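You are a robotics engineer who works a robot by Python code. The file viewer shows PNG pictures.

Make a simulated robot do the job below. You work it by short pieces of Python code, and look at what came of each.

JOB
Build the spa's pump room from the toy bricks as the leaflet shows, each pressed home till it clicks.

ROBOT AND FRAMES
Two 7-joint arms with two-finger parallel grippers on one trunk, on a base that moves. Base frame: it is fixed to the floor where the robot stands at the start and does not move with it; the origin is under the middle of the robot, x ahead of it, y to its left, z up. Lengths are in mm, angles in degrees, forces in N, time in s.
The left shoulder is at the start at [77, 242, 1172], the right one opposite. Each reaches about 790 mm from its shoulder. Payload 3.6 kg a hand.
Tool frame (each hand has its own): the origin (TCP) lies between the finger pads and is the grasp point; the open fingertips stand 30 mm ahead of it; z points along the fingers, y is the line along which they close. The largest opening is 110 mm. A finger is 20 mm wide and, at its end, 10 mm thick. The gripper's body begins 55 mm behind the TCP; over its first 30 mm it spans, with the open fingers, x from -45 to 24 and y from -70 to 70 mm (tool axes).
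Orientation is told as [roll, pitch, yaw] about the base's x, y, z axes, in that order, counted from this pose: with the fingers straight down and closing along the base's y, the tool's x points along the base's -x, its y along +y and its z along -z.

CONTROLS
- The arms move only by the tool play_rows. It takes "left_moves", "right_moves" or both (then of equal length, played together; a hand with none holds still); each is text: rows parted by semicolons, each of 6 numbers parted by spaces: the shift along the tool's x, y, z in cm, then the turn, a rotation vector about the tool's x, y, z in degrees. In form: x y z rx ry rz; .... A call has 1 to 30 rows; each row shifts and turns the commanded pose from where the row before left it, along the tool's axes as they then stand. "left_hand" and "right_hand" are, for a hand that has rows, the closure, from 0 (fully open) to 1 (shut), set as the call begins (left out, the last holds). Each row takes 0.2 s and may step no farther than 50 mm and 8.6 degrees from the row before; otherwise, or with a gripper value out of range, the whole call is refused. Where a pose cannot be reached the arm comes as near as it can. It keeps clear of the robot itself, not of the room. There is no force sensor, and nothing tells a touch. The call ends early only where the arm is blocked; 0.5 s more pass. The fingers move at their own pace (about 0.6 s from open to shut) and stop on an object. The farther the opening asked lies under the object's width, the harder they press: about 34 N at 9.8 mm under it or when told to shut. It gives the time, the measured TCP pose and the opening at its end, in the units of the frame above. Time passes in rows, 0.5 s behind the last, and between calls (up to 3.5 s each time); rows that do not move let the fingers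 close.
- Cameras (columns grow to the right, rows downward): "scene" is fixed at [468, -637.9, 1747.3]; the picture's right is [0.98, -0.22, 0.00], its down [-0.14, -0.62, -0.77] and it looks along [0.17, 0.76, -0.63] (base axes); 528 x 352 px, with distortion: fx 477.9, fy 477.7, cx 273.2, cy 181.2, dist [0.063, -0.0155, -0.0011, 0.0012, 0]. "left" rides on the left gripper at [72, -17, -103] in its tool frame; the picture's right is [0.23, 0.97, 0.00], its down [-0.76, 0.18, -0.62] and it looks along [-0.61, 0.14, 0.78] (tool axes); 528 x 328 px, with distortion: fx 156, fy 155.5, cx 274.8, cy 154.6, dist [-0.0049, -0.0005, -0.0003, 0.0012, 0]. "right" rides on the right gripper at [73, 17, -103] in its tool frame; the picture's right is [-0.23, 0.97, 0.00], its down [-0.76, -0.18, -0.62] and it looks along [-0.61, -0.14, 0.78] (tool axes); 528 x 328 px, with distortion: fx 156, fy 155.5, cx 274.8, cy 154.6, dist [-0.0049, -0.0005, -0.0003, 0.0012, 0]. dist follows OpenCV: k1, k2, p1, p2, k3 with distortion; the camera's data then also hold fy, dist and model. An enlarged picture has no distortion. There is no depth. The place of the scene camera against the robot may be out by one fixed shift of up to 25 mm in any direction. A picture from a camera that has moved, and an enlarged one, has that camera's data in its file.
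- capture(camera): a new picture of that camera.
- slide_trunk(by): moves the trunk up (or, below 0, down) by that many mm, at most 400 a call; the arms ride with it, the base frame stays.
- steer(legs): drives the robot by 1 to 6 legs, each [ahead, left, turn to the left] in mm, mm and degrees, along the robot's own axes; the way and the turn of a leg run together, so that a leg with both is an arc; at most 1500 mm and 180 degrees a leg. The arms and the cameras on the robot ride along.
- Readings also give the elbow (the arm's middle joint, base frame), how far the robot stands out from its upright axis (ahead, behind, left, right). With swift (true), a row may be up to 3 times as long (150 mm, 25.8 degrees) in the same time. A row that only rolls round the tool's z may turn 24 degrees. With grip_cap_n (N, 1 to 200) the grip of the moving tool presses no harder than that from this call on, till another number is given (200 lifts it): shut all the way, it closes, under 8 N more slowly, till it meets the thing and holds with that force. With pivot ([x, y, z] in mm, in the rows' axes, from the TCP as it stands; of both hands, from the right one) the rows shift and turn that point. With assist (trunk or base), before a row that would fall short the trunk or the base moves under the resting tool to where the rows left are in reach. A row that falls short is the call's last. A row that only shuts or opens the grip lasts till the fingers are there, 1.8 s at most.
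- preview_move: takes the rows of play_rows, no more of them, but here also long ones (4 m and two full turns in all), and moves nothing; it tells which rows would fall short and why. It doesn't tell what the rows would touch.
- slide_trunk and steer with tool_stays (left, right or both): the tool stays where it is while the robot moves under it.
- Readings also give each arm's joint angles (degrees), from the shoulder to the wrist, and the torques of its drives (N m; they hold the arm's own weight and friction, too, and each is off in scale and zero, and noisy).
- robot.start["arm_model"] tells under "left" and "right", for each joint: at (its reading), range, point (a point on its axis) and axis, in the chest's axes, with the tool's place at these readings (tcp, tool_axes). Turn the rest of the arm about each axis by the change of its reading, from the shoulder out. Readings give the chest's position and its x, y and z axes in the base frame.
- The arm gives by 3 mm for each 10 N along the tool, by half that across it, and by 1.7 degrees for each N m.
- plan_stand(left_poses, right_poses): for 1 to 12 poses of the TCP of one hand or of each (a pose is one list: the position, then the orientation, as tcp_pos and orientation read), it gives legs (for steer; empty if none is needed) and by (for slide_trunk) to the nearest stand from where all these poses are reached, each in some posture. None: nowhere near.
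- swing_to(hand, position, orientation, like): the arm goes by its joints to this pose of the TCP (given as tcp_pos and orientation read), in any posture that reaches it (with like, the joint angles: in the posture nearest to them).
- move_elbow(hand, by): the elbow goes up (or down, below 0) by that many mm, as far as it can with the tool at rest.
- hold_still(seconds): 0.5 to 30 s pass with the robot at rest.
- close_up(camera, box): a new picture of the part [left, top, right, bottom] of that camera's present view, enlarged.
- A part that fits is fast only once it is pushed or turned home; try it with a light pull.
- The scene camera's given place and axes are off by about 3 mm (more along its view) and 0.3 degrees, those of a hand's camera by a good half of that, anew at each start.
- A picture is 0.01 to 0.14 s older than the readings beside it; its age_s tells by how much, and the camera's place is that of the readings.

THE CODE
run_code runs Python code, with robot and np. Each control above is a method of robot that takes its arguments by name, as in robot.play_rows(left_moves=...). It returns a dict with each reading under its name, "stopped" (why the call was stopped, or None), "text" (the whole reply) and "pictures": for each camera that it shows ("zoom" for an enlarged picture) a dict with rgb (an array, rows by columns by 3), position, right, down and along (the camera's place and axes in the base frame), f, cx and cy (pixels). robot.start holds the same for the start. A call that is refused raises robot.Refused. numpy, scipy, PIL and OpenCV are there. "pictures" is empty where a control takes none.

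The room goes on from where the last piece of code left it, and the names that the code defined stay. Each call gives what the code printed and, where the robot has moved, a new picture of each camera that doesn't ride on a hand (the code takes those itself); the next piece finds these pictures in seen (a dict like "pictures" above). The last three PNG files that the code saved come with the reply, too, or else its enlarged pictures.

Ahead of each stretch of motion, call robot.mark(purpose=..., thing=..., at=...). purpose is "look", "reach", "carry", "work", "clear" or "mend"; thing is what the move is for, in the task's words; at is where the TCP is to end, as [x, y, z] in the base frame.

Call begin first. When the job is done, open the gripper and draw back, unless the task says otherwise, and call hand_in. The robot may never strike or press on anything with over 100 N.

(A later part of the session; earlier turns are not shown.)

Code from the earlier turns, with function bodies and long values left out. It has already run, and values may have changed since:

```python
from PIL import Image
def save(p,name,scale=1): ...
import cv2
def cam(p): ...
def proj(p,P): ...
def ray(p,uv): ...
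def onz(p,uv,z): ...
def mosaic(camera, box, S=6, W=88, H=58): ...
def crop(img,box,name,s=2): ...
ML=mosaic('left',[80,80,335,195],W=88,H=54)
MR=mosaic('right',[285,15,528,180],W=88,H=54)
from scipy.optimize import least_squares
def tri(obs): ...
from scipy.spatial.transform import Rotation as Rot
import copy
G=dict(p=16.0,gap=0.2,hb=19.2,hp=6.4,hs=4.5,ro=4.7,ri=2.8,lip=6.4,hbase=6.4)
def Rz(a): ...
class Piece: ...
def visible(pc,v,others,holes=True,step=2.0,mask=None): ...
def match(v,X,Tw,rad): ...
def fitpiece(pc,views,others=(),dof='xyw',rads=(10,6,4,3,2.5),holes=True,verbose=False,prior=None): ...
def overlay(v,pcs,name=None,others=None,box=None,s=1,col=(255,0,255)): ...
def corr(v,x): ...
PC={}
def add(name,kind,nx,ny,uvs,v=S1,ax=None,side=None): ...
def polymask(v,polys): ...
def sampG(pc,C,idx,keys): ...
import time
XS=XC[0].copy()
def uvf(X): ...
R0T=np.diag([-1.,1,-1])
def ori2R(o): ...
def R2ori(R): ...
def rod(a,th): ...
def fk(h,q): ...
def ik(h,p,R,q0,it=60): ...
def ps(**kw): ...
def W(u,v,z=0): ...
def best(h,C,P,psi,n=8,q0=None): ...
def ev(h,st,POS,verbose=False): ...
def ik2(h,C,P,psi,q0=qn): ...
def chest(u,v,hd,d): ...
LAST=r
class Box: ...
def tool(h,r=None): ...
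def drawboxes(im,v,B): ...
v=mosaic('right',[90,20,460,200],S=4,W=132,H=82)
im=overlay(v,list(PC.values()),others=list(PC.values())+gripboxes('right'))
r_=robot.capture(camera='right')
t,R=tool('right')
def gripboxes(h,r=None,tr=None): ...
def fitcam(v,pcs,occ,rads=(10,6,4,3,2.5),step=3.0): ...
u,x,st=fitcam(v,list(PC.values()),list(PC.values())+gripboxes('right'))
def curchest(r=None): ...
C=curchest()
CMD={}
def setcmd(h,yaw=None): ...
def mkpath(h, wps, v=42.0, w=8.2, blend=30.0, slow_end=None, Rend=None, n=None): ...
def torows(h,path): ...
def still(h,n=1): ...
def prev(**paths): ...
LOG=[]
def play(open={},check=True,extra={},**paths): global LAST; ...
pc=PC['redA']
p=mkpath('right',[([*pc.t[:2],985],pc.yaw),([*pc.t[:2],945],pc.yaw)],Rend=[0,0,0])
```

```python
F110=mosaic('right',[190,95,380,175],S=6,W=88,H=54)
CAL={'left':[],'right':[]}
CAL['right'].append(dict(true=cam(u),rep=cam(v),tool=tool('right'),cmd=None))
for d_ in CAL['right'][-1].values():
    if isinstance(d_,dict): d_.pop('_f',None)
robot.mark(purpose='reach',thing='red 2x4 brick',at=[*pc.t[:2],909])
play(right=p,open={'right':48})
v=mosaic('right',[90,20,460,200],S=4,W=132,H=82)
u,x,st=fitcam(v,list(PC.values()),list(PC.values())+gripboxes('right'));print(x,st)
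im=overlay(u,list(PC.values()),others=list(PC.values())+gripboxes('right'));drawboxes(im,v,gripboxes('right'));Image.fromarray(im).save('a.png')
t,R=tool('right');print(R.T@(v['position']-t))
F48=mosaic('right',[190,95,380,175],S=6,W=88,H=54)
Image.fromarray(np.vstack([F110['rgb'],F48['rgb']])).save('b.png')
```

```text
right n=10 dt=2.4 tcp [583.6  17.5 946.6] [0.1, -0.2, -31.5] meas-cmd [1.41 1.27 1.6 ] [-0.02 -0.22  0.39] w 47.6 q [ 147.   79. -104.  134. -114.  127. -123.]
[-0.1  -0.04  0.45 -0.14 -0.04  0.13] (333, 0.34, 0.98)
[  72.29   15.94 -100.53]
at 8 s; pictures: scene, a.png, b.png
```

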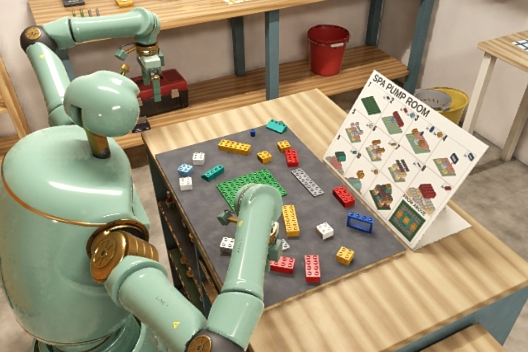

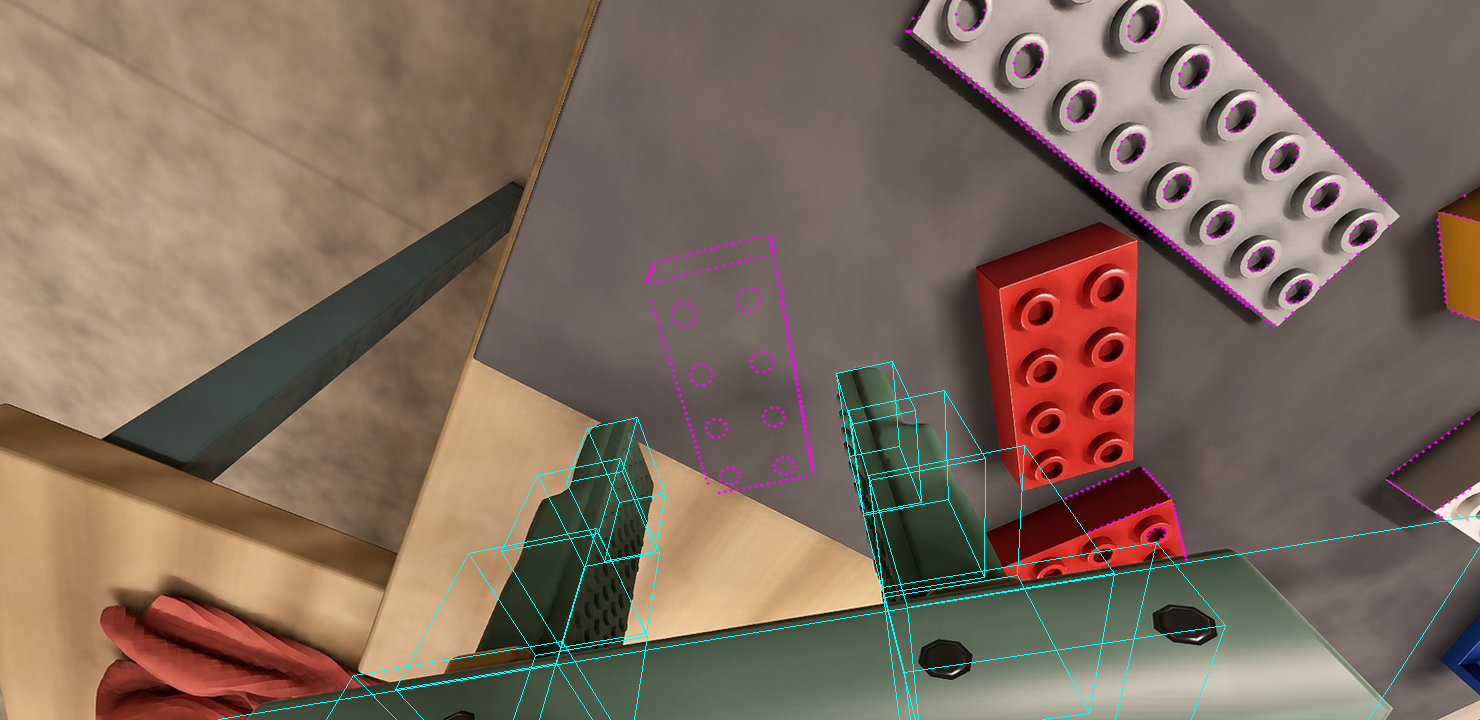

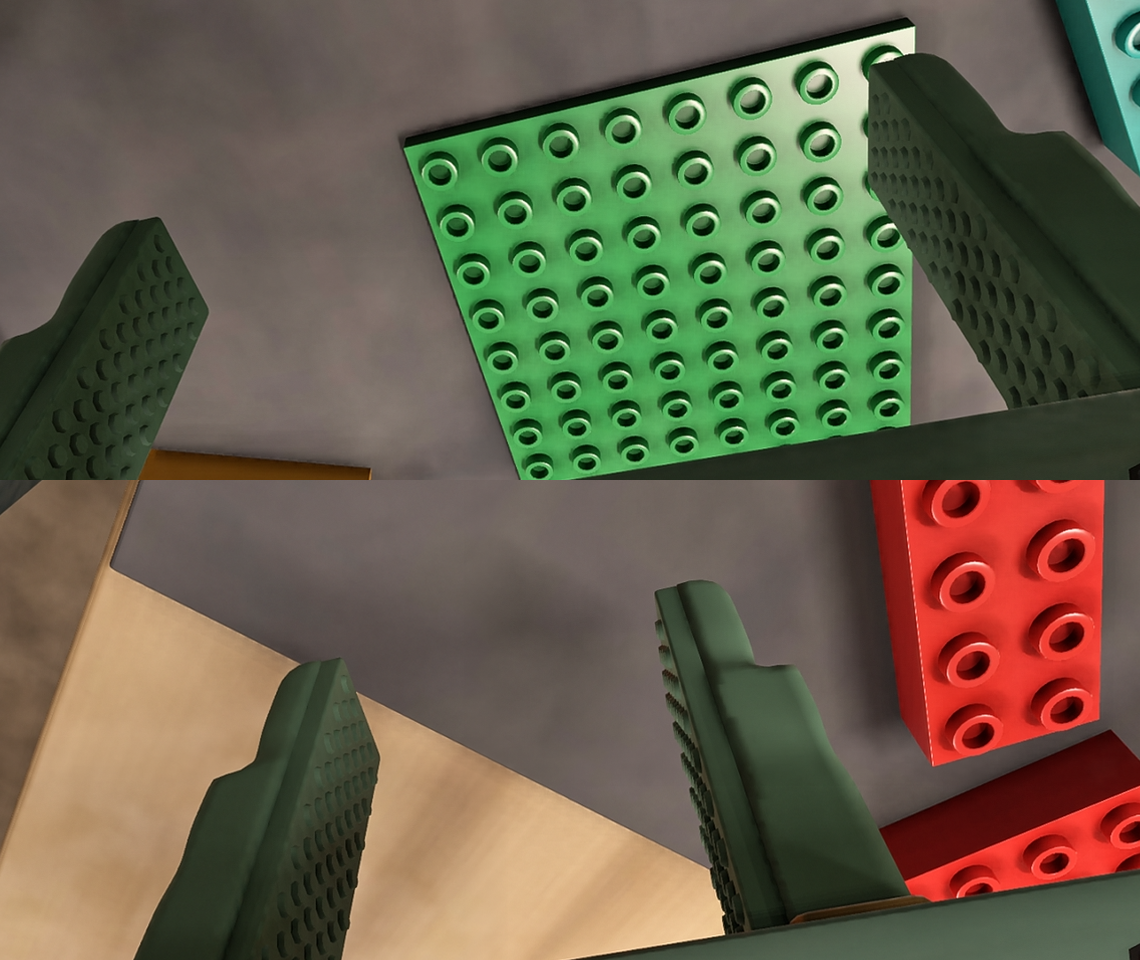

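```python
old=PC['redA'].t.copy(),PC['redA'].yaw
add('redA','brick',4,2,[(1040,308),(1048,466),(1107,284),(1110,448)],v=u)
occ=list(PC.values())+gripboxes('right')
print(fitpiece(PC['redA'],[u],occ),PC['redA'].t,PC['redA'].yaw,old)
def scene(box=[165,110,385,310]): return corr(mosaic('scene',box),XS)
S=scene()
for n,pc in PC.items():
    c=copy.copy(pc);r=fitpiece(c,[S],[o for o in PC.values() if o is not pc],rads=(3,2.5));print(n,c.t-pc.t,round(c.yaw-pc.yaw,1),r)
overlay(S,list(PC.values()),'a.png')
```

```text
[(218, 0.34, 1.0)] [643.57  81.41 871.43] -24.07063043471275 (array([582.19,  16.23, 871.43]), np.float64(-31.8947909829975))
base [0.01 0.02 0.  ] 0.0 [(830, 0.07, 0.65)]
redA [-1.11  0.23  0.  ] -0.9 [(142, 0.99, 0.36)]
redB [-0.  0.  0.] -0.0 [(238, 0.18, 0.98)]
redC [0. 0. 0.] -0.0 [(232, 0.1, 1.0)]
redD [-0.   -0.06  0.  ] 0.0 [(235, 0.11, 0.99)]
yelA [ 0. -0.  0.] 0.0 [(151, 0.09, 0.99)]
yelB [ 0.02 -0.03  0.  ] -0.1 [(146, 0.14, 1.0)]
yelC [ 0.03 -0.03  0.  ] 0.1 [(137, 0.15, 0.99)]
whA [-0.05 -0.04  0.  ] -0.2 [(141, 0.15, 0.84)]
whB [0.02 0.01 0.  ] 0.0 [(152, 0.12, 1.0)]
whC [-0.02 -0.02  0.  ] 0.1 [(146, 0.19, 0.97)]
whD [-0.12  0.07  0.  ] 0.1 [(148, 0.22, 0.99)]
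lb [-0.04  0.1   0.  ] -0.3 [(143, 0.15, 0.97)]
y6A [-0.05 -0.04  0.  ] -0.1 [(305, 0.16, 0.99)]
y6B [0.01 0.05 0.  ] -0.0 [(319, 0.09, 0.98)]
grA [0.03 0.06 0.  ] -0.1 [(111, 0.25, 0.22)]
grB [-0.01  0.01  0.  ] 0.0 [(385, 0.07, 1.0)]
win [0. 0. 0.] -0.0 [(191, 0.17, 0.98)]
rnd [ 0.02 -0.04  0.  ] -0.4 [(61, 0.16, 1.0)]
tlA [-0.04 -0.01  0.  ] 0.0 [(215, 0.12, 0.98)]
tlB [-0.   -0.03  0.  ] 0.2 [(207, 0.15, 1.0)]
at 8 s; pictures: a.png
```

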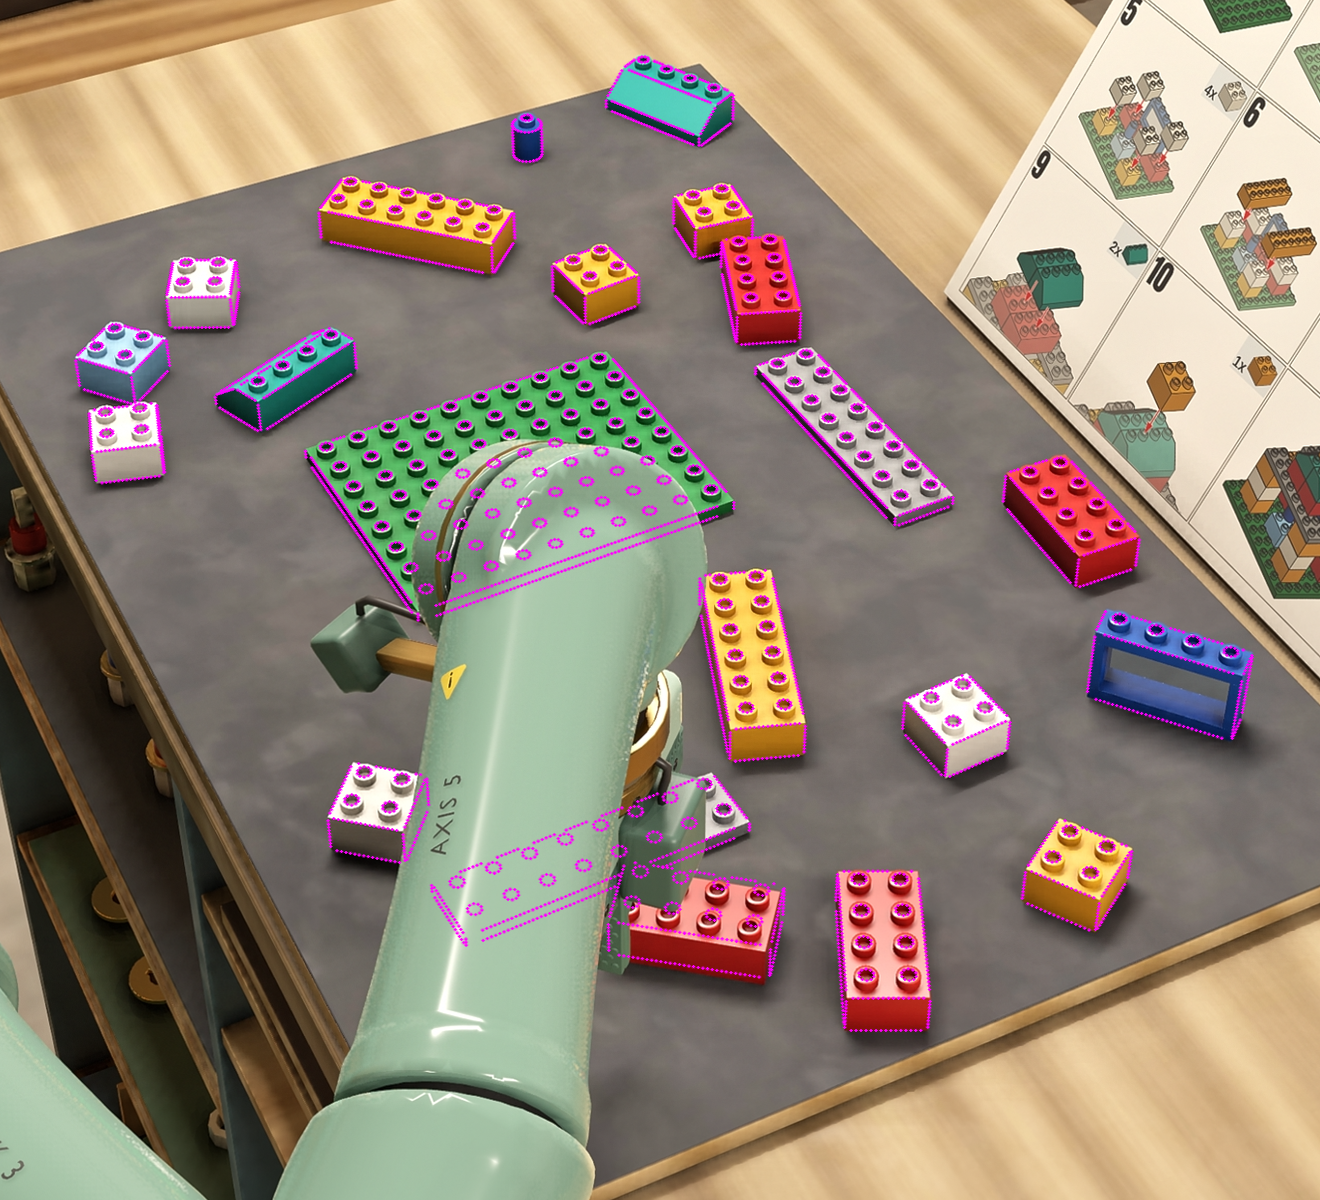

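```python
def tiles(imgs_pts,r=20,s=8,name='a.png'):
    T=[]
    for im,(x,y) in imgs_pts:
        c=im[y-r:y+r,x-r:x+r].astype(float);c=(255*(c/255)**0.6).astype(np.uint8)
        c=cv2.resize(c,None,fx=s,fy=s,interpolation=cv2.INTER_CUBIC);cv2.drawMarker(c,(r*s+s//2,r*s+s//2),(255,0,255),cv2.MARKER_CROSS,10,1);T.append(c)
    while len(T)%4:T.append(T[0]*0)
    Image.fromarray(np.vstack([np.hstack(T[i:i+4]) for i in range(0,len(T),4)])).save(name)
tiles([(F110['rgb'],(159,217)),(F110['rgb'],(209,308)),(F110['rgb'],(872,64)),(F110['rgb'],(869,172)),(F48['rgb'],(342,177)),(F48['rgb'],(380,277)),(F48['rgb'],(655,111))])
for hh,vv,(t,R) in [('right',MR,tool('right',robot.start)),('right',F110,CAL['right'][0]['tool']),('right',F48,tool('right')),('left',ML,tool('left',robot.start))]:
    print(hh,np.round(np.array([R.T@vv[k] for k in('right','down','along')]),4).tolist())
```

```text
right [[-0.2267, 0.974, -0.0001], [-0.7617, -0.1773, -0.6231], [-0.6069, -0.1412, 0.7821]]
right [[-0.2266, 0.9739, 0.0017], [-0.7624, -0.1763, -0.6226], [-0.606, -0.1425, 0.7825]]
right [[-0.2308, 0.973, 0.0021], [-0.762, -0.1794, -0.6223], [-0.6051, -0.1452, 0.7829]]
left [[0.2282, 0.9736, 0.0001], [-0.762, 0.1786, -0.6224], [-0.606, 0.142, 0.7827]]
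at 8 s; pictures: a.png
```

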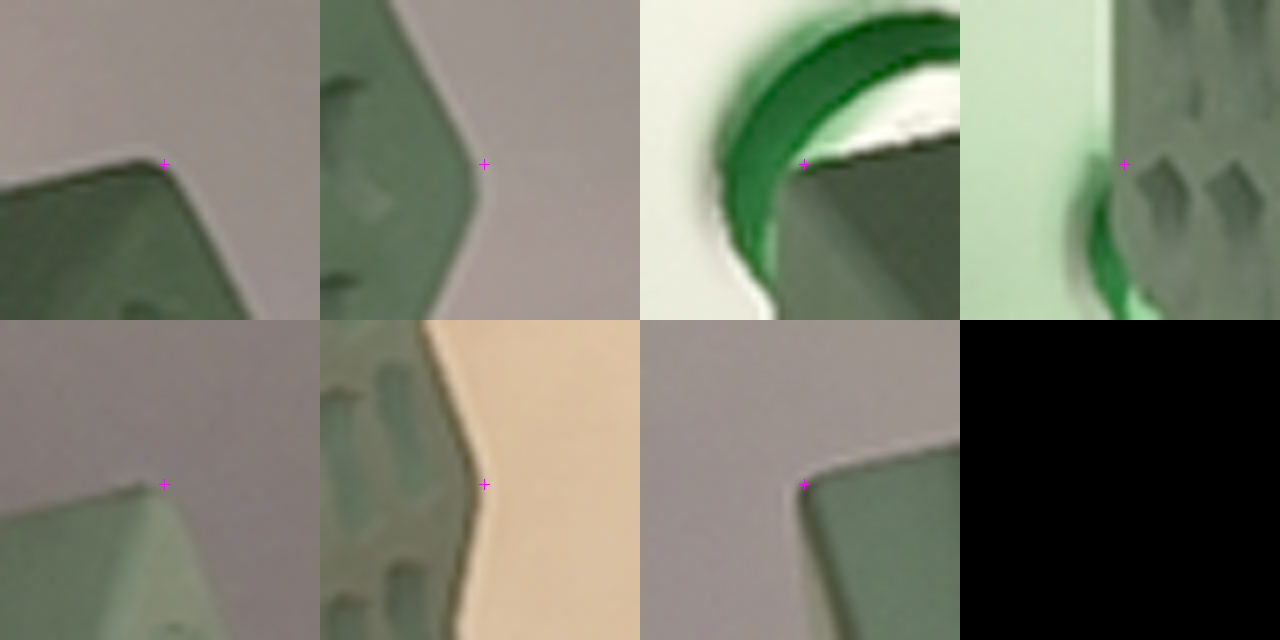

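```python
def orth(A):
    U,_,Vt=np.linalg.svd(A);return U@Vt
MN={'right':(np.array([73,17,-103.]),orth(np.array([[-0.2272,0.9738,0.0004],[-0.762,-0.1777,-0.6226],[-0.6062,-0.1419,0.7825]]))),
    'left':(np.array([72,-17,-103.]),orth(np.array([[0.2278,0.9737,0.0001],[-0.762,0.1783,-0.6224],[-0.606,0.142,0.7827]])))}
def toolcam(v,pos,A): return dict(position=pos,right=A[0],down=A[1],along=A[2],f=v['f'],cx=v['cx'],cy=v['cy'])
obs=[(110.1,-1,1,(158,215.7)),(110.1,-1,-1,(209.3,310.5)),(110.1,1,1,(869,64.8)),(110.1,1,-1,(867.7,175)),(47.6,-1,1,(341,176.3)),(47.6,-1,-1,(380.2,278.5)),(47.6,1,1,(654,110.7))]
def res(x):
    c=corr(toolcam(F110,*MN['right']),x[:6])
    return np.r_[np.concatenate([proj(c,[sx*x[6],sy*(w/2+x[7]),30])[0]-uv for w,sy,sx,uv in obs]),x[:3]/3,x[3:6]/0.15*1.0]
o=least_squares(res,[0,0,0,0,0,0,10,0]);print(o.x,o.fun)
```

```text
[-1.79 -0.3   0.19 -0.05 -0.03  0.04  9.51  0.87] [ 0.79  1.48 -0.9  -0.32 -0.39 -1.75  0.28  3.12  0.76  1.15 -0.75 -2.56  0.11 -1.07 -0.6  -0.1   0.06 -0.3  -0.18  0.27]
at 8 s; pictures: none, as the robot has not moved
```

```python
MT={'right':(np.array([71.5,16.7,-102.9]),MN['right'][1]),'left':(np.array([72,-17,-103.]),MN['left'][1])}
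def toolfromcam(h,u):
    A=np.array([u['right'],u['down'],u['along']]);R=orth(A.T@MT[h][1]);return u['position']-R@MT[h][0],R
HELD={'left':None,'right':None}
def look(h,exclude=(),S=4,box=[30,0,520,200]):
    v=mosaic(h,box,S=S,W=528//S,H=328//S)
    pcs=[p for n,p in PC.items() if n not in exclude and n!=HELD[h]]
    tr=toolfromcam(h,v);occ=pcs+gripboxes(h,tr=tr)+[PC[n] for n in exclude]
    if HELD[h]:
        hp=PC[HELD[h]];hp.t=tr[0]+tr[1]@GR[h][0];hp.R=tr[1]@GR[h][1];occ.append(hp)
    u,x,st=fitcam(v,pcs,occ)
    tr=toolfromcam(h,u)
    print('cam corr',x,st,'| tool',tr[0],R2ori(tr[1]),'true-cmd',tr[0]-CMD[h][0],np.degrees(Rot.from_matrix(tr[1]@CMD[h][1].T).as_rotvec()))
    CAL[h].append(dict(true=tr,rep=toolfromcam(h,v),tool=tool(h),cmd=copy.deepcopy(CMD[h])))
    return u,tr
t_=time.time()
u,tr=look('right',exclude=['redA']);print(time.time()-t_)
occ=list(PC.values())+gripboxes('right',tr=tr)
print(fitpiece(PC['redA'],[u],occ),PC['redA'].t,PC['redA'].yaw)
overlay(u,list(PC.values()),'a.png',others=occ,s=0.75);
```

```text
cam corr [ 0.09 -0.06  0.39 -0.13  0.    0.1 ] (516, 0.32, 0.96) | tool [582.27  16.8  944.89] [ -0.1   -0.21 -31.6 ] true-cmd [ 0.08  0.57 -0.11] [-0.2  -0.13  0.29]
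8.212501525878906
[(217, 0.32, 1.0)] [643.61  81.36 871.43] -24.058775273065415
at 8 s; pictures: a.png
```

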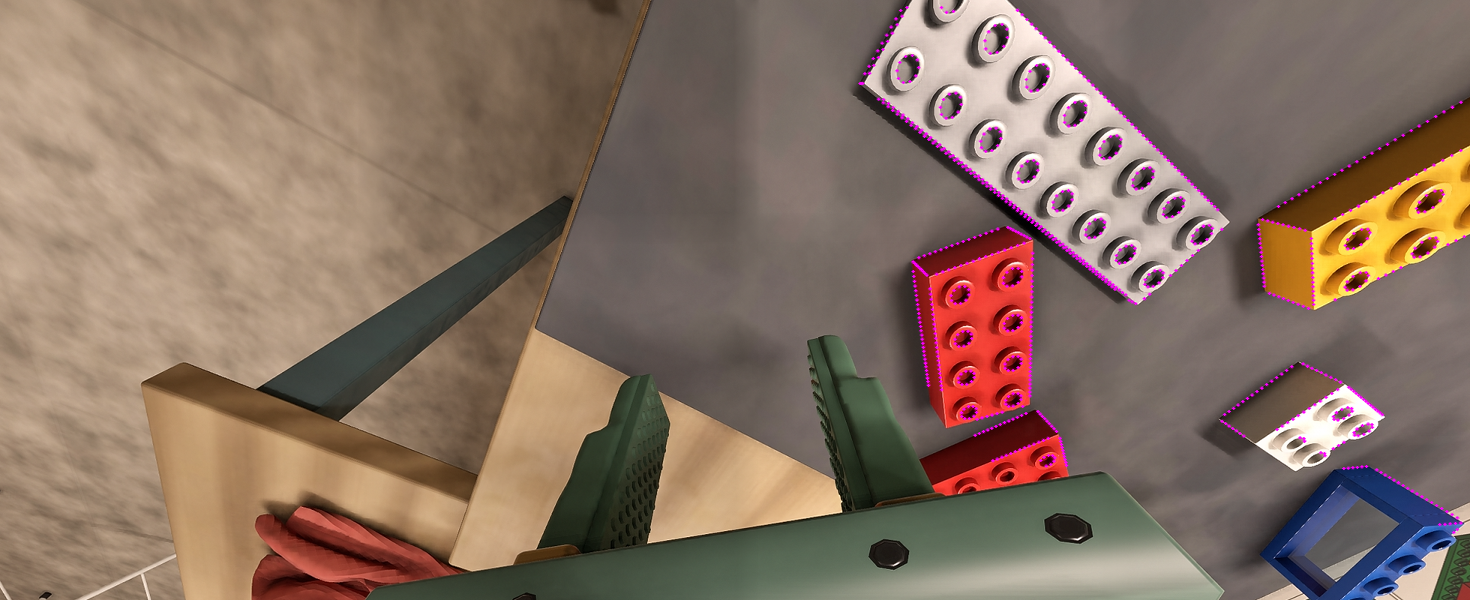

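```python
pc=PC['redA']
robot.mark(purpose='reach',thing='red 2x4 brick',at=[*pc.t[:2],909])
play(right=mkpath('right',[([*pc.t[:2],942],pc.yaw)]),open={'right':44})
def checkpick(h,n,img='a.png'):
    u,tr=look(h,exclude=[n]);pc=PC[n];o=pc.t.copy(),pc.yaw
    occ=list(PC.values())+gripboxes(h,tr=tr)
    st=fitpiece(pc,[u],occ,dof='xy' if pc.kind=='round' else 'xyw');print(n,st,'moved',pc.t-o[0],round(pc.yaw-o[1],2),'in tool',tr[1].T@(pc.t-tr[0]))
    if img: overlay(u,list(PC.values()),img,others=occ,s=0.5)
    return u,tr,st
u,tr,st=checkpick('right','redA')
```

```text
right n=5 dt=1.9 tcp [644.3  82.2 942.9] [-0.5, 0.2, -24.2] meas-cmd [0.69 0.84 0.9 ] [-0.37  0.39 -0.14] w 43.5 q [ 143.   62. -106.  120. -108.  115. -123.]
cam corr [ 1.09 -0.66 -1.39 -0.07  0.09 -0.03] (700, 0.26, 0.99) | tool [643.8   82.96 942.24] [ -0.37   0.15 -24.14] true-cmd [0.19 1.6  0.24] [-0.27  0.28 -0.08]
redA [(245, 0.4, 0.93)] moved [-0.15  0.22  0.  ] 0.55 in tool [-0.44 -0.95 70.82]
at 9 s; pictures: scene, a.png
```

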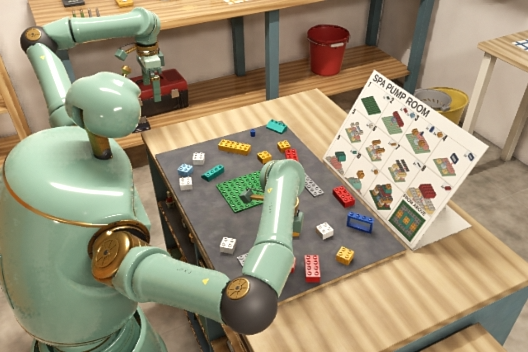

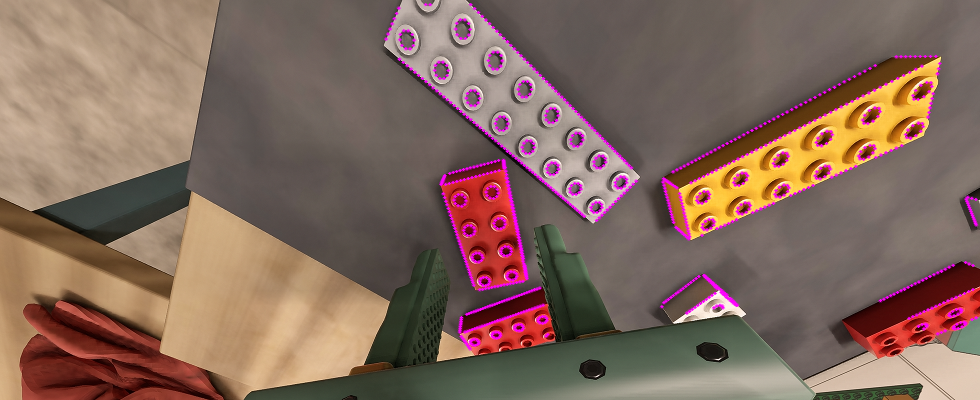

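```python
GR={}
def err(h,tr):
    return tr[0]-CMD[h][0],Rot.from_matrix(tr[1]@CMD[h][1].T).as_rotvec()
def nearyaw(y,ref,mod): return y+mod*round((ref-y)/mod)
def grasp(h,n,tr,tip=7.5,mod=90,off=(0,0),gain=0.7):
    pc=PC[n];e,er=err(h,tr);y=CMD[h][2] if pc.kind=='round' else nearyaw(pc.yaw,CMD[h][2],mod)-np.degrees(er[2])*gain
    P=pc.t+Rz(y)@[off[0],off[1],0]+[0,0,30+tip]-e*gain
    play(**{h:mkpath(h,[(P,y)],v=20)})
    play(open={h:0},check=False,**{h:still(h,1)})
def inhand(h,n,u,tr,dof='xyzuvw',rads=(10,6,4,3,2.5)):
    pc=PC[n];occ=list(PC.values())+gripboxes(h,tr=tr)
    st=fitpiece(pc,[u],occ,dof=dof,rads=rads)
    g=(tr[1].T@(pc.t-tr[0]),tr[1].T@pc.R)
    print(n,dof,st,'world',pc.t,Rot.from_matrix(pc.R).as_euler('xyz',degrees=True),'in tool',g[0],Rot.from_matrix(R0T@g[1]).as_euler('xyz',degrees=True))
    return g
grasp('right','redA',tr)
u,tr=look('right',exclude=['redA'])
g1=inhand('right','redA',u,tr,'xyw');g2=inhand('right','redA',u,tr)
overlay(u,list(PC.values()),'a.png',others=list(PC.values())+gripboxes('right',tr=tr),box=[600,150,1400,750],s=1.5);
```

```text
right n=4 dt=1.5 tcp [643.8  81.9 909.2] [-0.2, 0.2, -23.7] meas-cmd [0.47 1.44 0.44] [-0.1   0.26 -0.25] w 43.5 q [ 139.   63. -107.  123. -110.  111. -120.]
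right n=1 dt=1.1 tcp [643.6  82.3 909.3] [-0.3, 0.2, -23.3] meas-cmd [0.27 1.84 0.54] [-0.2   0.3   0.15] w 30.5 q [ 139.   63. -107.  123. -110.  111. -120.]
cam corr [ 1.03 -0.18 -2.21 -0.13  0.05  0.05] (460, 0.3, 0.95) | tool [643.5   81.89 909.36] [ -0.4    0.12 -23.32] true-cmd [0.16 1.43 0.6 ] [-0.32  0.27  0.13]
redA xyw [(174, 0.32, 0.97)] world [643.51  81.6  871.43] [  0.     0.   -23.64] in tool [-0.2   0.01 37.93] [ 0.4  -0.11 -0.31]
redA xyzuvw [(175, 0.28, 0.93)] world [643.42  81.59 871.6 ] [ -0.36   0.04 -23.73] in tool [-0.12 -0.04 37.76] [ 0.04 -0.07 -0.41]
at 12 s; pictures: scene, a.png
```

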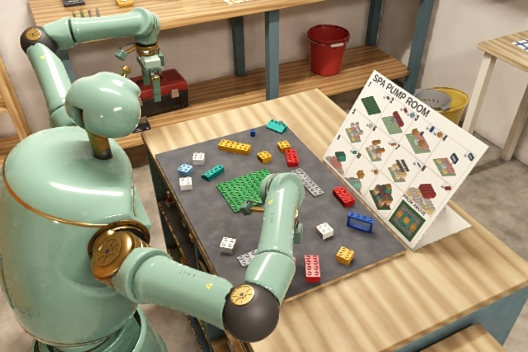

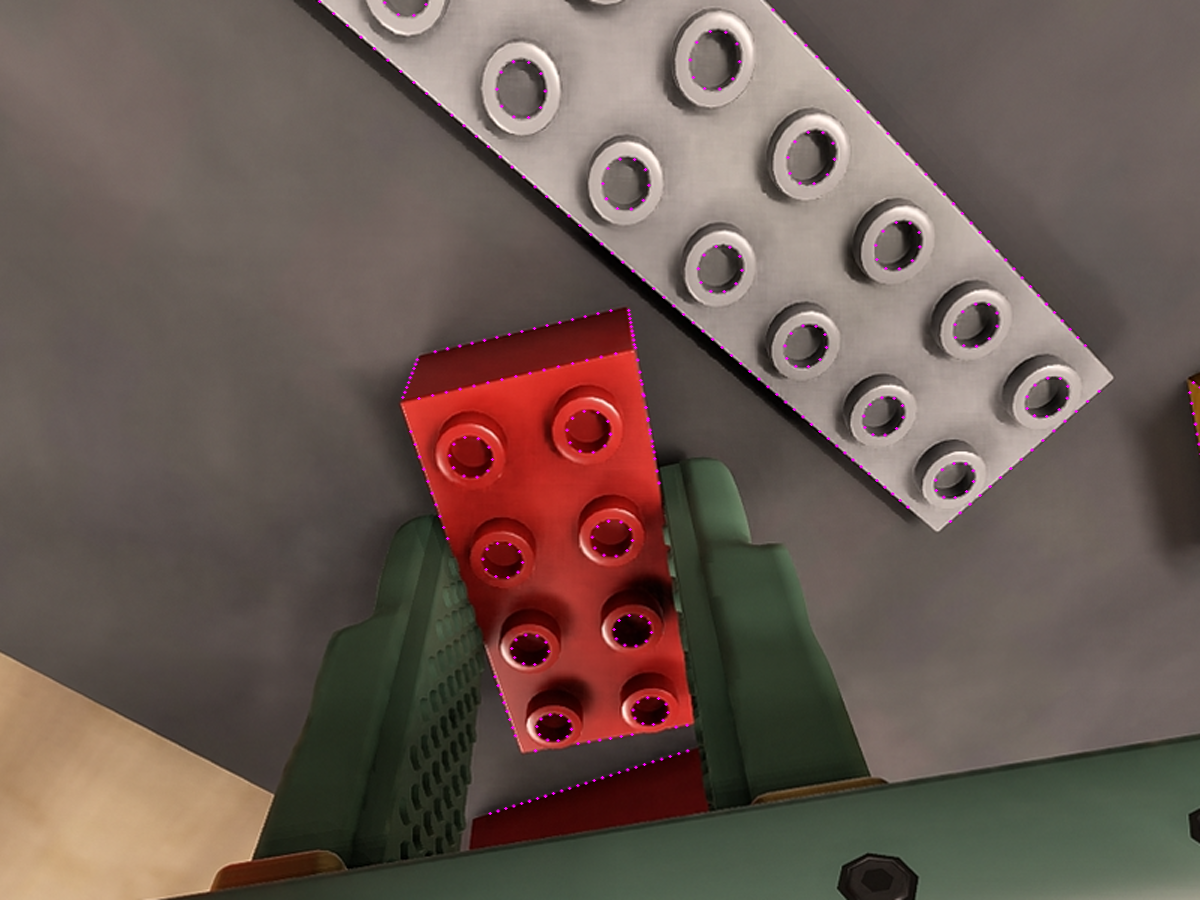

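```python
HB,HP=19.2,6.4
def target(ci,cj,z,yaw):
    b=PC['base'];return b.t+b.R@np.array([(ci-4.5)*16,(cj-3.5)*16,z]),b.yaw+yaw
def toolfor(h,T,psi_ref,mod):
    # tool pose (pos, yaw) that puts the held piece on target T=(pos,yaw), tool tilt as commanded
    g=GR[h];rel=np.degrees(np.arctan2(*( (R0T@g[1])[[1,0],0])))
    psi=nearyaw(T[1]-rel,psi_ref,mod)
    return T[0]-ori2R([0,0,psi])@g[0],psi
def carry(h,T,psi_ref,zc,mod=180,hover=8,off=(0,0),via=[],**kw):
    P,psi=toolfor(h,T,psi_ref,mod);P=P+PC['base'].R@[off[0],off[1],0]-ERR[h]
    p0=CMD[h][0];y0=CMD[h][2]
    return mkpath(h,[([p0[0],p0[1],zc],y0)]+via+[([P[0],P[1],zc],psi),(P+[0,0,hover],psi)],blend=25,**kw),P
ERR={'right':np.array([0.2,1.2,0.3]),'left':np.zeros(3)}
GR['right']=g1;HELD['right']='redA'
T=target(2.5,5.5,HP,0)
p,P=carry('right',T,15.5,965)
robot.mark(purpose='carry',thing='red 2x4 brick',at=list(P))
play(right=p)
def aim(h,T,mod=180,img='a.png',dof='xyzuvw'):
    n=HELD[h];u,tr=look(h);pc=PC[n]
    pc.t=tr[0]+tr[1]@GR[h][0];pc.R=tr[1]@GR[h][1]
    g=inhand(h,n,u,tr,dof,rads=(6,4,3,2.5));print('  slip',g[0]-GR[h][0])
    d=T[0]-pc.t;dy=nearyaw(T[1],pc.yaw,mod)-pc.yaw
    print('  to target (plate axes)',PC['base'].R.T@d,'dyaw',round(dy,2))
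    if img:
        c=proj(u,pc.t)[0];overlay(u,list(PC.values()),img,others=list(PC.values())+gripboxes(h,tr=tr),box=[c[0]-400,c[1]-330,c[0]+400,c[1]+200],s=1.25)
    return u,tr,g,d,dy
u,tr,g,d,dy=aim('right',T)
```

```text
right n=12 dt=2.9 tcp [584.8 388.3 924.6] [0.1, 0.3, 15.7] meas-cmd [-0.62  1.13  1.13] [ 0.01  0.32 -0.08] w 30.5 q [ 131.    7.  -96.   94. -101.  104. -129.]
cam corr [ 1.55  0.   -2.05 -0.15 -0.07  0.09] (1074, 0.36, 0.94) | tool [584.23 388.09 924.18] [-0.07  0.24 15.74] true-cmd [-1.19  0.92  0.71] [-0.14  0.21 -0.04]
redA xyzuvw [(173, 0.31, 0.91)] world [583.97 388.01 886.81] [ 0.01  0.45 15.3 ] in tool [ 0.11  0.04 37.37] [ 0.09  0.21 -0.44]
  slip [ 0.31  0.04 -0.57]
  to target (plate axes) [ 1.88 -0.09 -8.98] dyaw 0.17
at 15 s; pictures: scene, a.png
```

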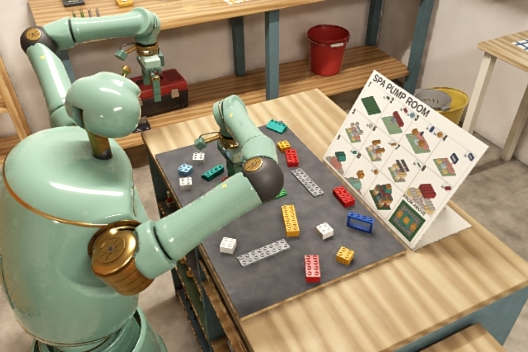

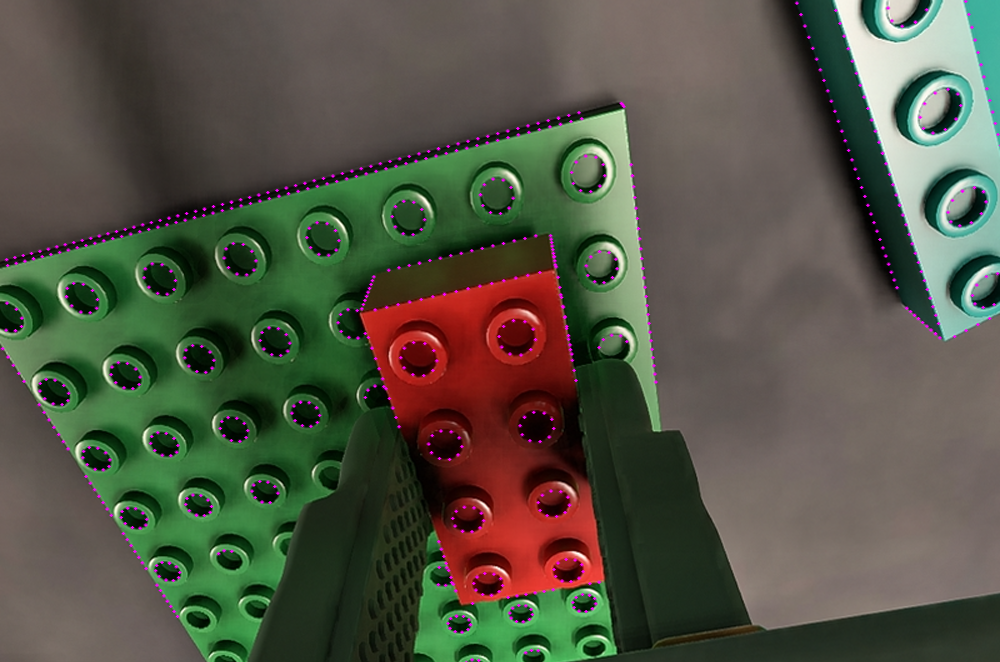

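```python
def descend(h,d,dy,over,first=None):
    p0,_,y0=CMD[h];dz=d[2]
    a=p0+[d[0],d[1],min(0,dz+6.5)]
    b=p0+[d[0],d[1],dz-over]
    Rt=Rz(dy)@CMD[h][1];y=y0+dy
    n=max(2,int(np.ceil((a[2]-b[2])/3.0)))
    return [(a,Rt,y),(a+[0,0,-0.7],Rt,y)]+[(a+(b-a)*f,Rt,y) for f in np.linspace(0,1,n+1)[1:]]
robot.mark(purpose='work',thing='red 2x4 brick',at=list(P))
tq0=np.array(LAST['right_joint torques'])
play(right=descend('right',d,dy,0.0),check=False)
print(np.array(LAST['right_joint torques'])-tq0)
u,tr,g,d,dy=aim('right',T)
```

```text
right n=5 dt=1.3 tcp [586.5 388.8 920.1] [-0.2, 0.4, 15.7] meas-cmd [-0.75  1.22  5.61] [-0.3   0.33 -0.24] w 30.5 q [ 130.    7.  -96.   93. -102.  103. -129.]
[-6.16 -1.21 -3.1   0.96  0.05 -0.27  0.03]
cam corr [ 1.84  1.25 -1.69 -0.09 -0.04  0.06] (986, 0.37, 0.92) | tool [586.64 389.01 919.61] [-0.23  0.38 15.75] true-cmd [-0.61  1.43  5.12] [-0.32  0.3  -0.19]
redA xyzuvw [(174, 0.33, 0.9)] world [586.39 388.79 882.17] [-0.15  0.56 15.33] in tool [ 0.06  0.01 37.44] [ 0.08  0.19 -0.42]
  slip [ 0.27  0.   -0.49]
  to target (plate axes) [-0.65 -0.2  -4.34] dyaw 0.13
at 16 s; pictures: scene, a.png
```

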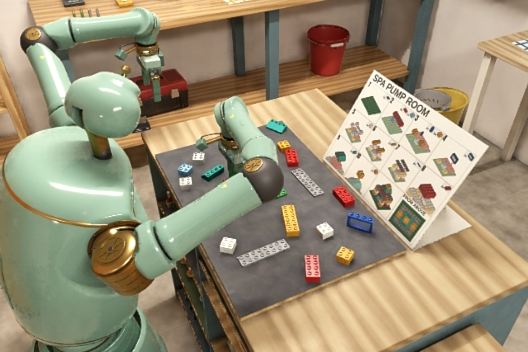

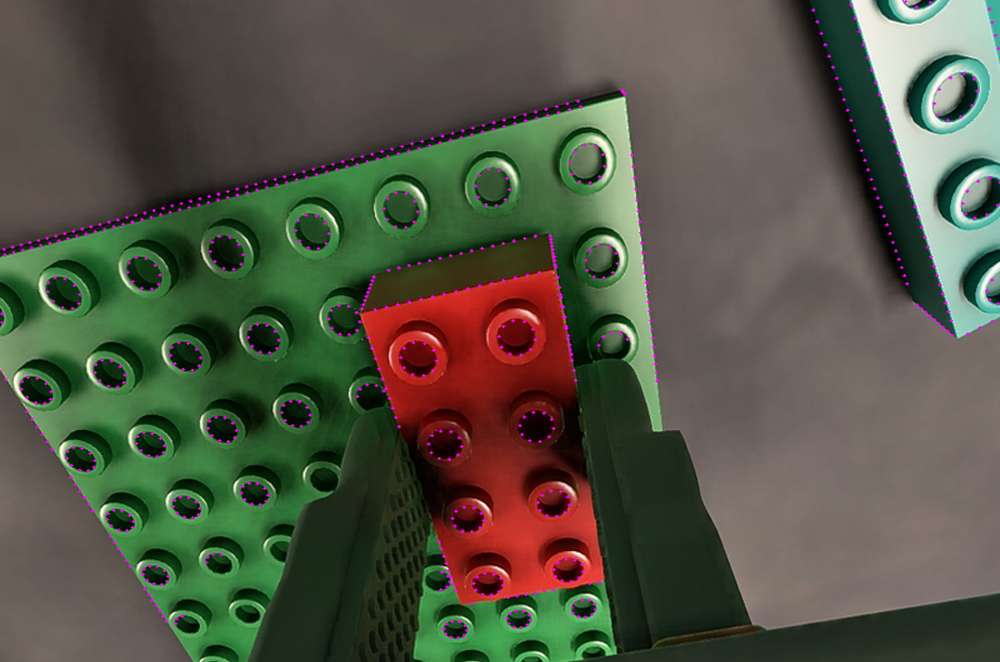

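```python
def rel(h,steps):
    p0,R,y=CMD[h];return [(p0+np.array(s,float),R,y) for s in steps]
play(right=rel('right',[[d[0],d[1],0],[d[0],d[1],-2],[d[0],d[1],-4]]),check=False)
print(np.array(LAST['right_joint torques'])-tq0)
u,tr,g,d,dy=aim('right',T)
```

```text
right n=3 dt=0.9 tcp [586.1 388.7 920.1] [0.0, 0.0, 15.9] meas-cmd [-0.58  1.48  9.61] [ 0.    0.   -0.04] w 30.5 q [ 130.    7.  -96.   94. -102.  103. -129.]
[-10.75  -2.58  -5.13   3.61   0.54   0.08   0.11]
cam corr [ 2.26  0.19 -1.06 -0.   -0.03  0.03] (978, 0.37, 0.92) | tool [586.26 388.95 919.65] [ 0.03 -0.17 16.13] true-cmd [-0.42  1.73  9.16] [ 0.07 -0.16  0.19]
redA xyzuvw [(174, 0.32, 0.93)] world [586.21 388.96 882.28] [ 0.01  0.43 15.77] in tool [ 0.15  0.01 37.36] [-0.02  0.6  -0.37]
  slip [ 0.36  0.01 -0.57]
  to target (plate axes) [-0.53 -0.41 -4.45] dyaw -0.3
at 17 s; pictures: scene, a.png
```

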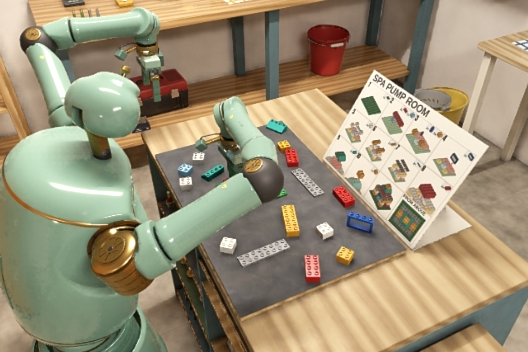

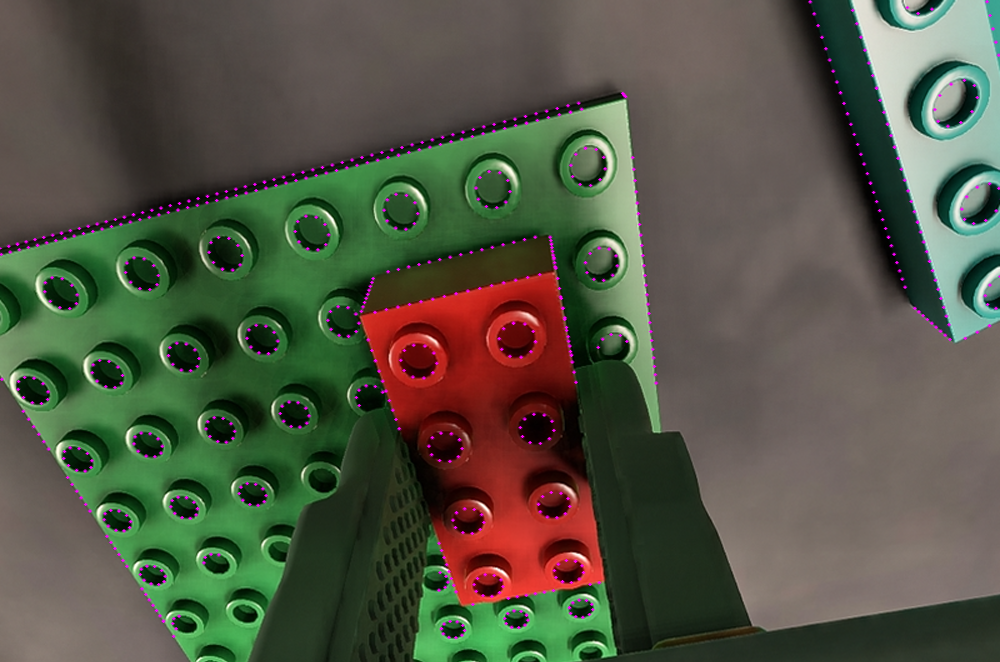

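```python
S=scene([205,150,295,215]);save(S,'a.png',2)
z=mosaic('right',[225,55,335,160],S=6,W=88,H=54)
im=(255*(z['rgb']/255)**0.7).astype(np.uint8);Image.fromarray(im).resize((1320,1260),Image.LANCZOS).save('b.png')
```

```text
at 17 s; pictures: a.png, b.png
```

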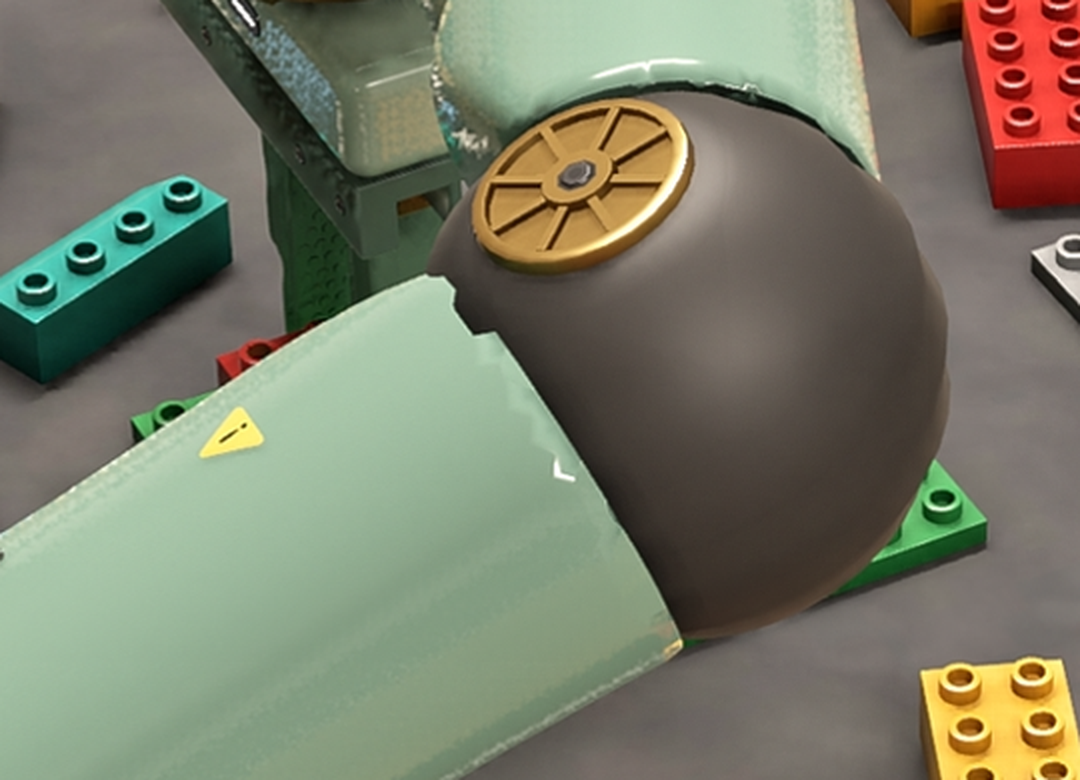

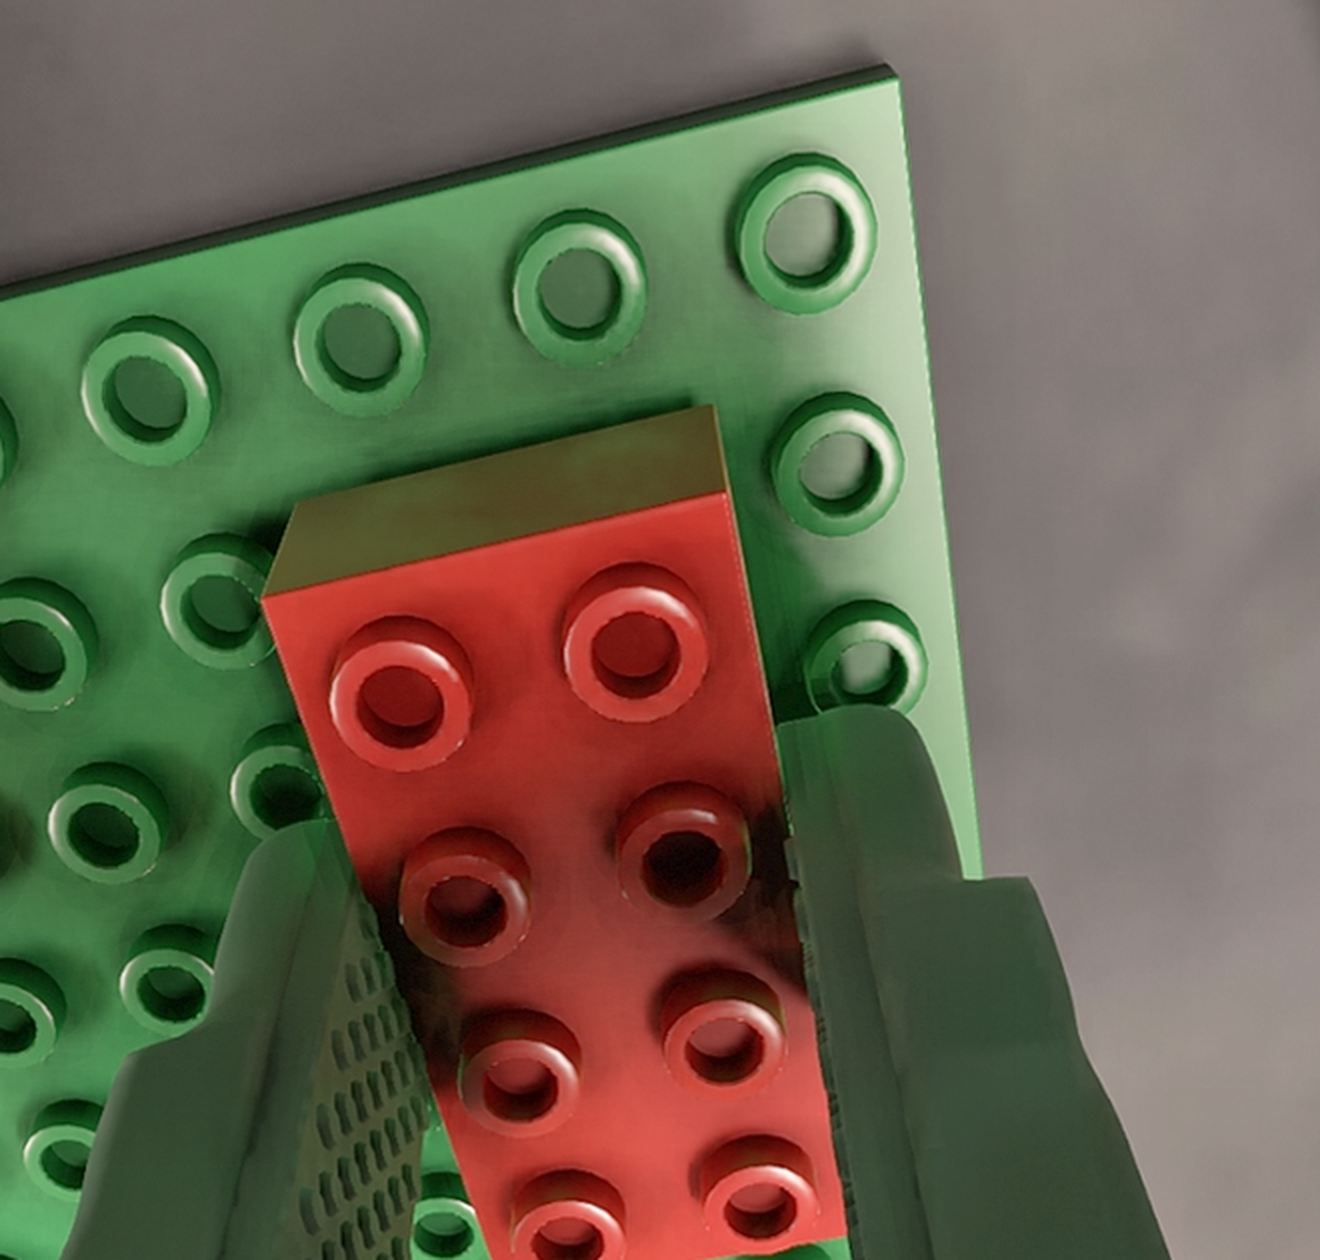

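```python
def bundle(v,free,fixed,occ,keys,rads=(5,3,2.5,2.5),dofs=None):
    # camera + geometry + poses of the free pieces, against the fixed ones
    x=np.zeros(6)
    for rad in rads:
        u=corr(v,x);data=[]
        for k,pc in enumerate(free+fixed):
            P,T,K,idx=visible(pc,u,occ,step=1.5)
            if len(P)<10:continue
            q,nn,w=match(u,P@pc.R.T+pc.t,T@pc.R.T,rad);w=w*np.array([1,.7,.6])[K]
            E=pc.poly()[0] if pc.kind!='round' else [];fix=[np.linalg.norm(b-a) for a,b,_,_ in E];P0=pc.samples(u['position'],step=1.5,fix=fix)[0];J=[]
            for kk in keys:
                G[kk]+=.001;P1=pc.samples(u['position'],step=1.5,fix=fix)[0];G[kk]-=.001;J.append((P1-P0)[idx]/.001)
            data.append((k,pc,P,np.stack(J,-1) if keys else np.zeros((len(P),3,0)),q,nn,w,K))
        v['_f']=u['_f'];nk=len(keys)
        def res(y,split=False):
            c=corr(v,y[:6]);r=[]
            for k,pc,P,J,q,nn,w,K in data:
                t,R=pc.t,pc.R
                if k<len(free): a=y[6+nk+6*k:12+nk+6*k];t=t+a[:3];R=Rot.from_rotvec(np.radians(a[3:])).as_matrix()@R
                r.append(((proj(c,(P+J@y[6:6+nk])@R.T+t)-q)*nn).sum(1)*w)
            return r if split else np.concatenate(r+[y[6:]*0.1])
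        o=least_squares(res,np.r_[x,np.zeros(nk+6*len(free))],loss='cauchy',f_scale=0.7);y=o.x;x=y[:6]
        rr=res(y,True)
        for kk,dd in zip(keys,y[6:6+nk]):G[kk]+=dd
        for k,pc in enumerate(free):
            a=y[6+nk+6*k:12+nk+6*k];pc.t=pc.t+a[:3];pc.R=Rot.from_rotvec(np.radians(a[3:])).as_matrix()@pc.R
    print({k:round(float(G[k]),2) for k in keys},[(dd[1].name,[round(float(np.median(abs(r[(dd[7]==kk)&(dd[6]>.1)]))),2) if ((dd[7]==kk)&(dd[6]>.1)).any() else None for kk in (0,1,2)]) for dd,r in zip(data,rr)])
    return corr(v,x)
Z=mosaic('right',[150,30,400,175],S=6,W=88,H=54)
Zu=dict(Z);Zu.update({k:u[k] for k in('position','right','down','along')})
G0=dict(G);occ=list(PC.values())+gripboxes('right',tr=tr)
for keys in ([],['hs','ri'],['hs','ri','gap','hb','hbase']):
    G.update(G0)
    uu=bundle(Zu,[PC['redA']],[PC['base']],occ,keys)
    b=PC['base'];print(b.R.T@(PC['redA'].t-T[0]),Rot.from_matrix(b.R.T@PC['redA'].R).as_euler('xyz',degrees=True),uu['position']-u['position'])
c=proj(uu,PC['redA'].t)[0];overlay(uu,[PC['base'],PC['redA']],'a.png',others=occ,box=[c[0]-330,c[1]-430,c[0]+250,c[1]+120],s=2.4);
```

```text
{} [('redA', [0.23, 0.58, 0.21]), ('base', [0.18, 0.6, 0.41])]
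[0.49 0.5  4.6 ] [0.06 0.49 0.3 ] [-0.03  0.02  0.39]
{'hs': 4.22, 'ri': 3.01} [('redA', [0.21, 0.28, 0.14]), ('base', [0.22, 0.21, 0.37])]
[0.55 0.48 4.48] [0.18 0.38 0.33] [-0.14 -0.08  0.31]
{'hs': 4.17, 'ri': 3.01, 'gap': 0.64, 'hb': 18.3, 'hbase': 6.81} [('redA', [0.26, 0.33, 0.08]), ('base', [0.11, 0.21, 0.05])]
[0.23 0.5  6.19] [0.13 0.67 0.26] [ 0.01 -0.08  0.95]
at 17 s; pictures: a.png
```

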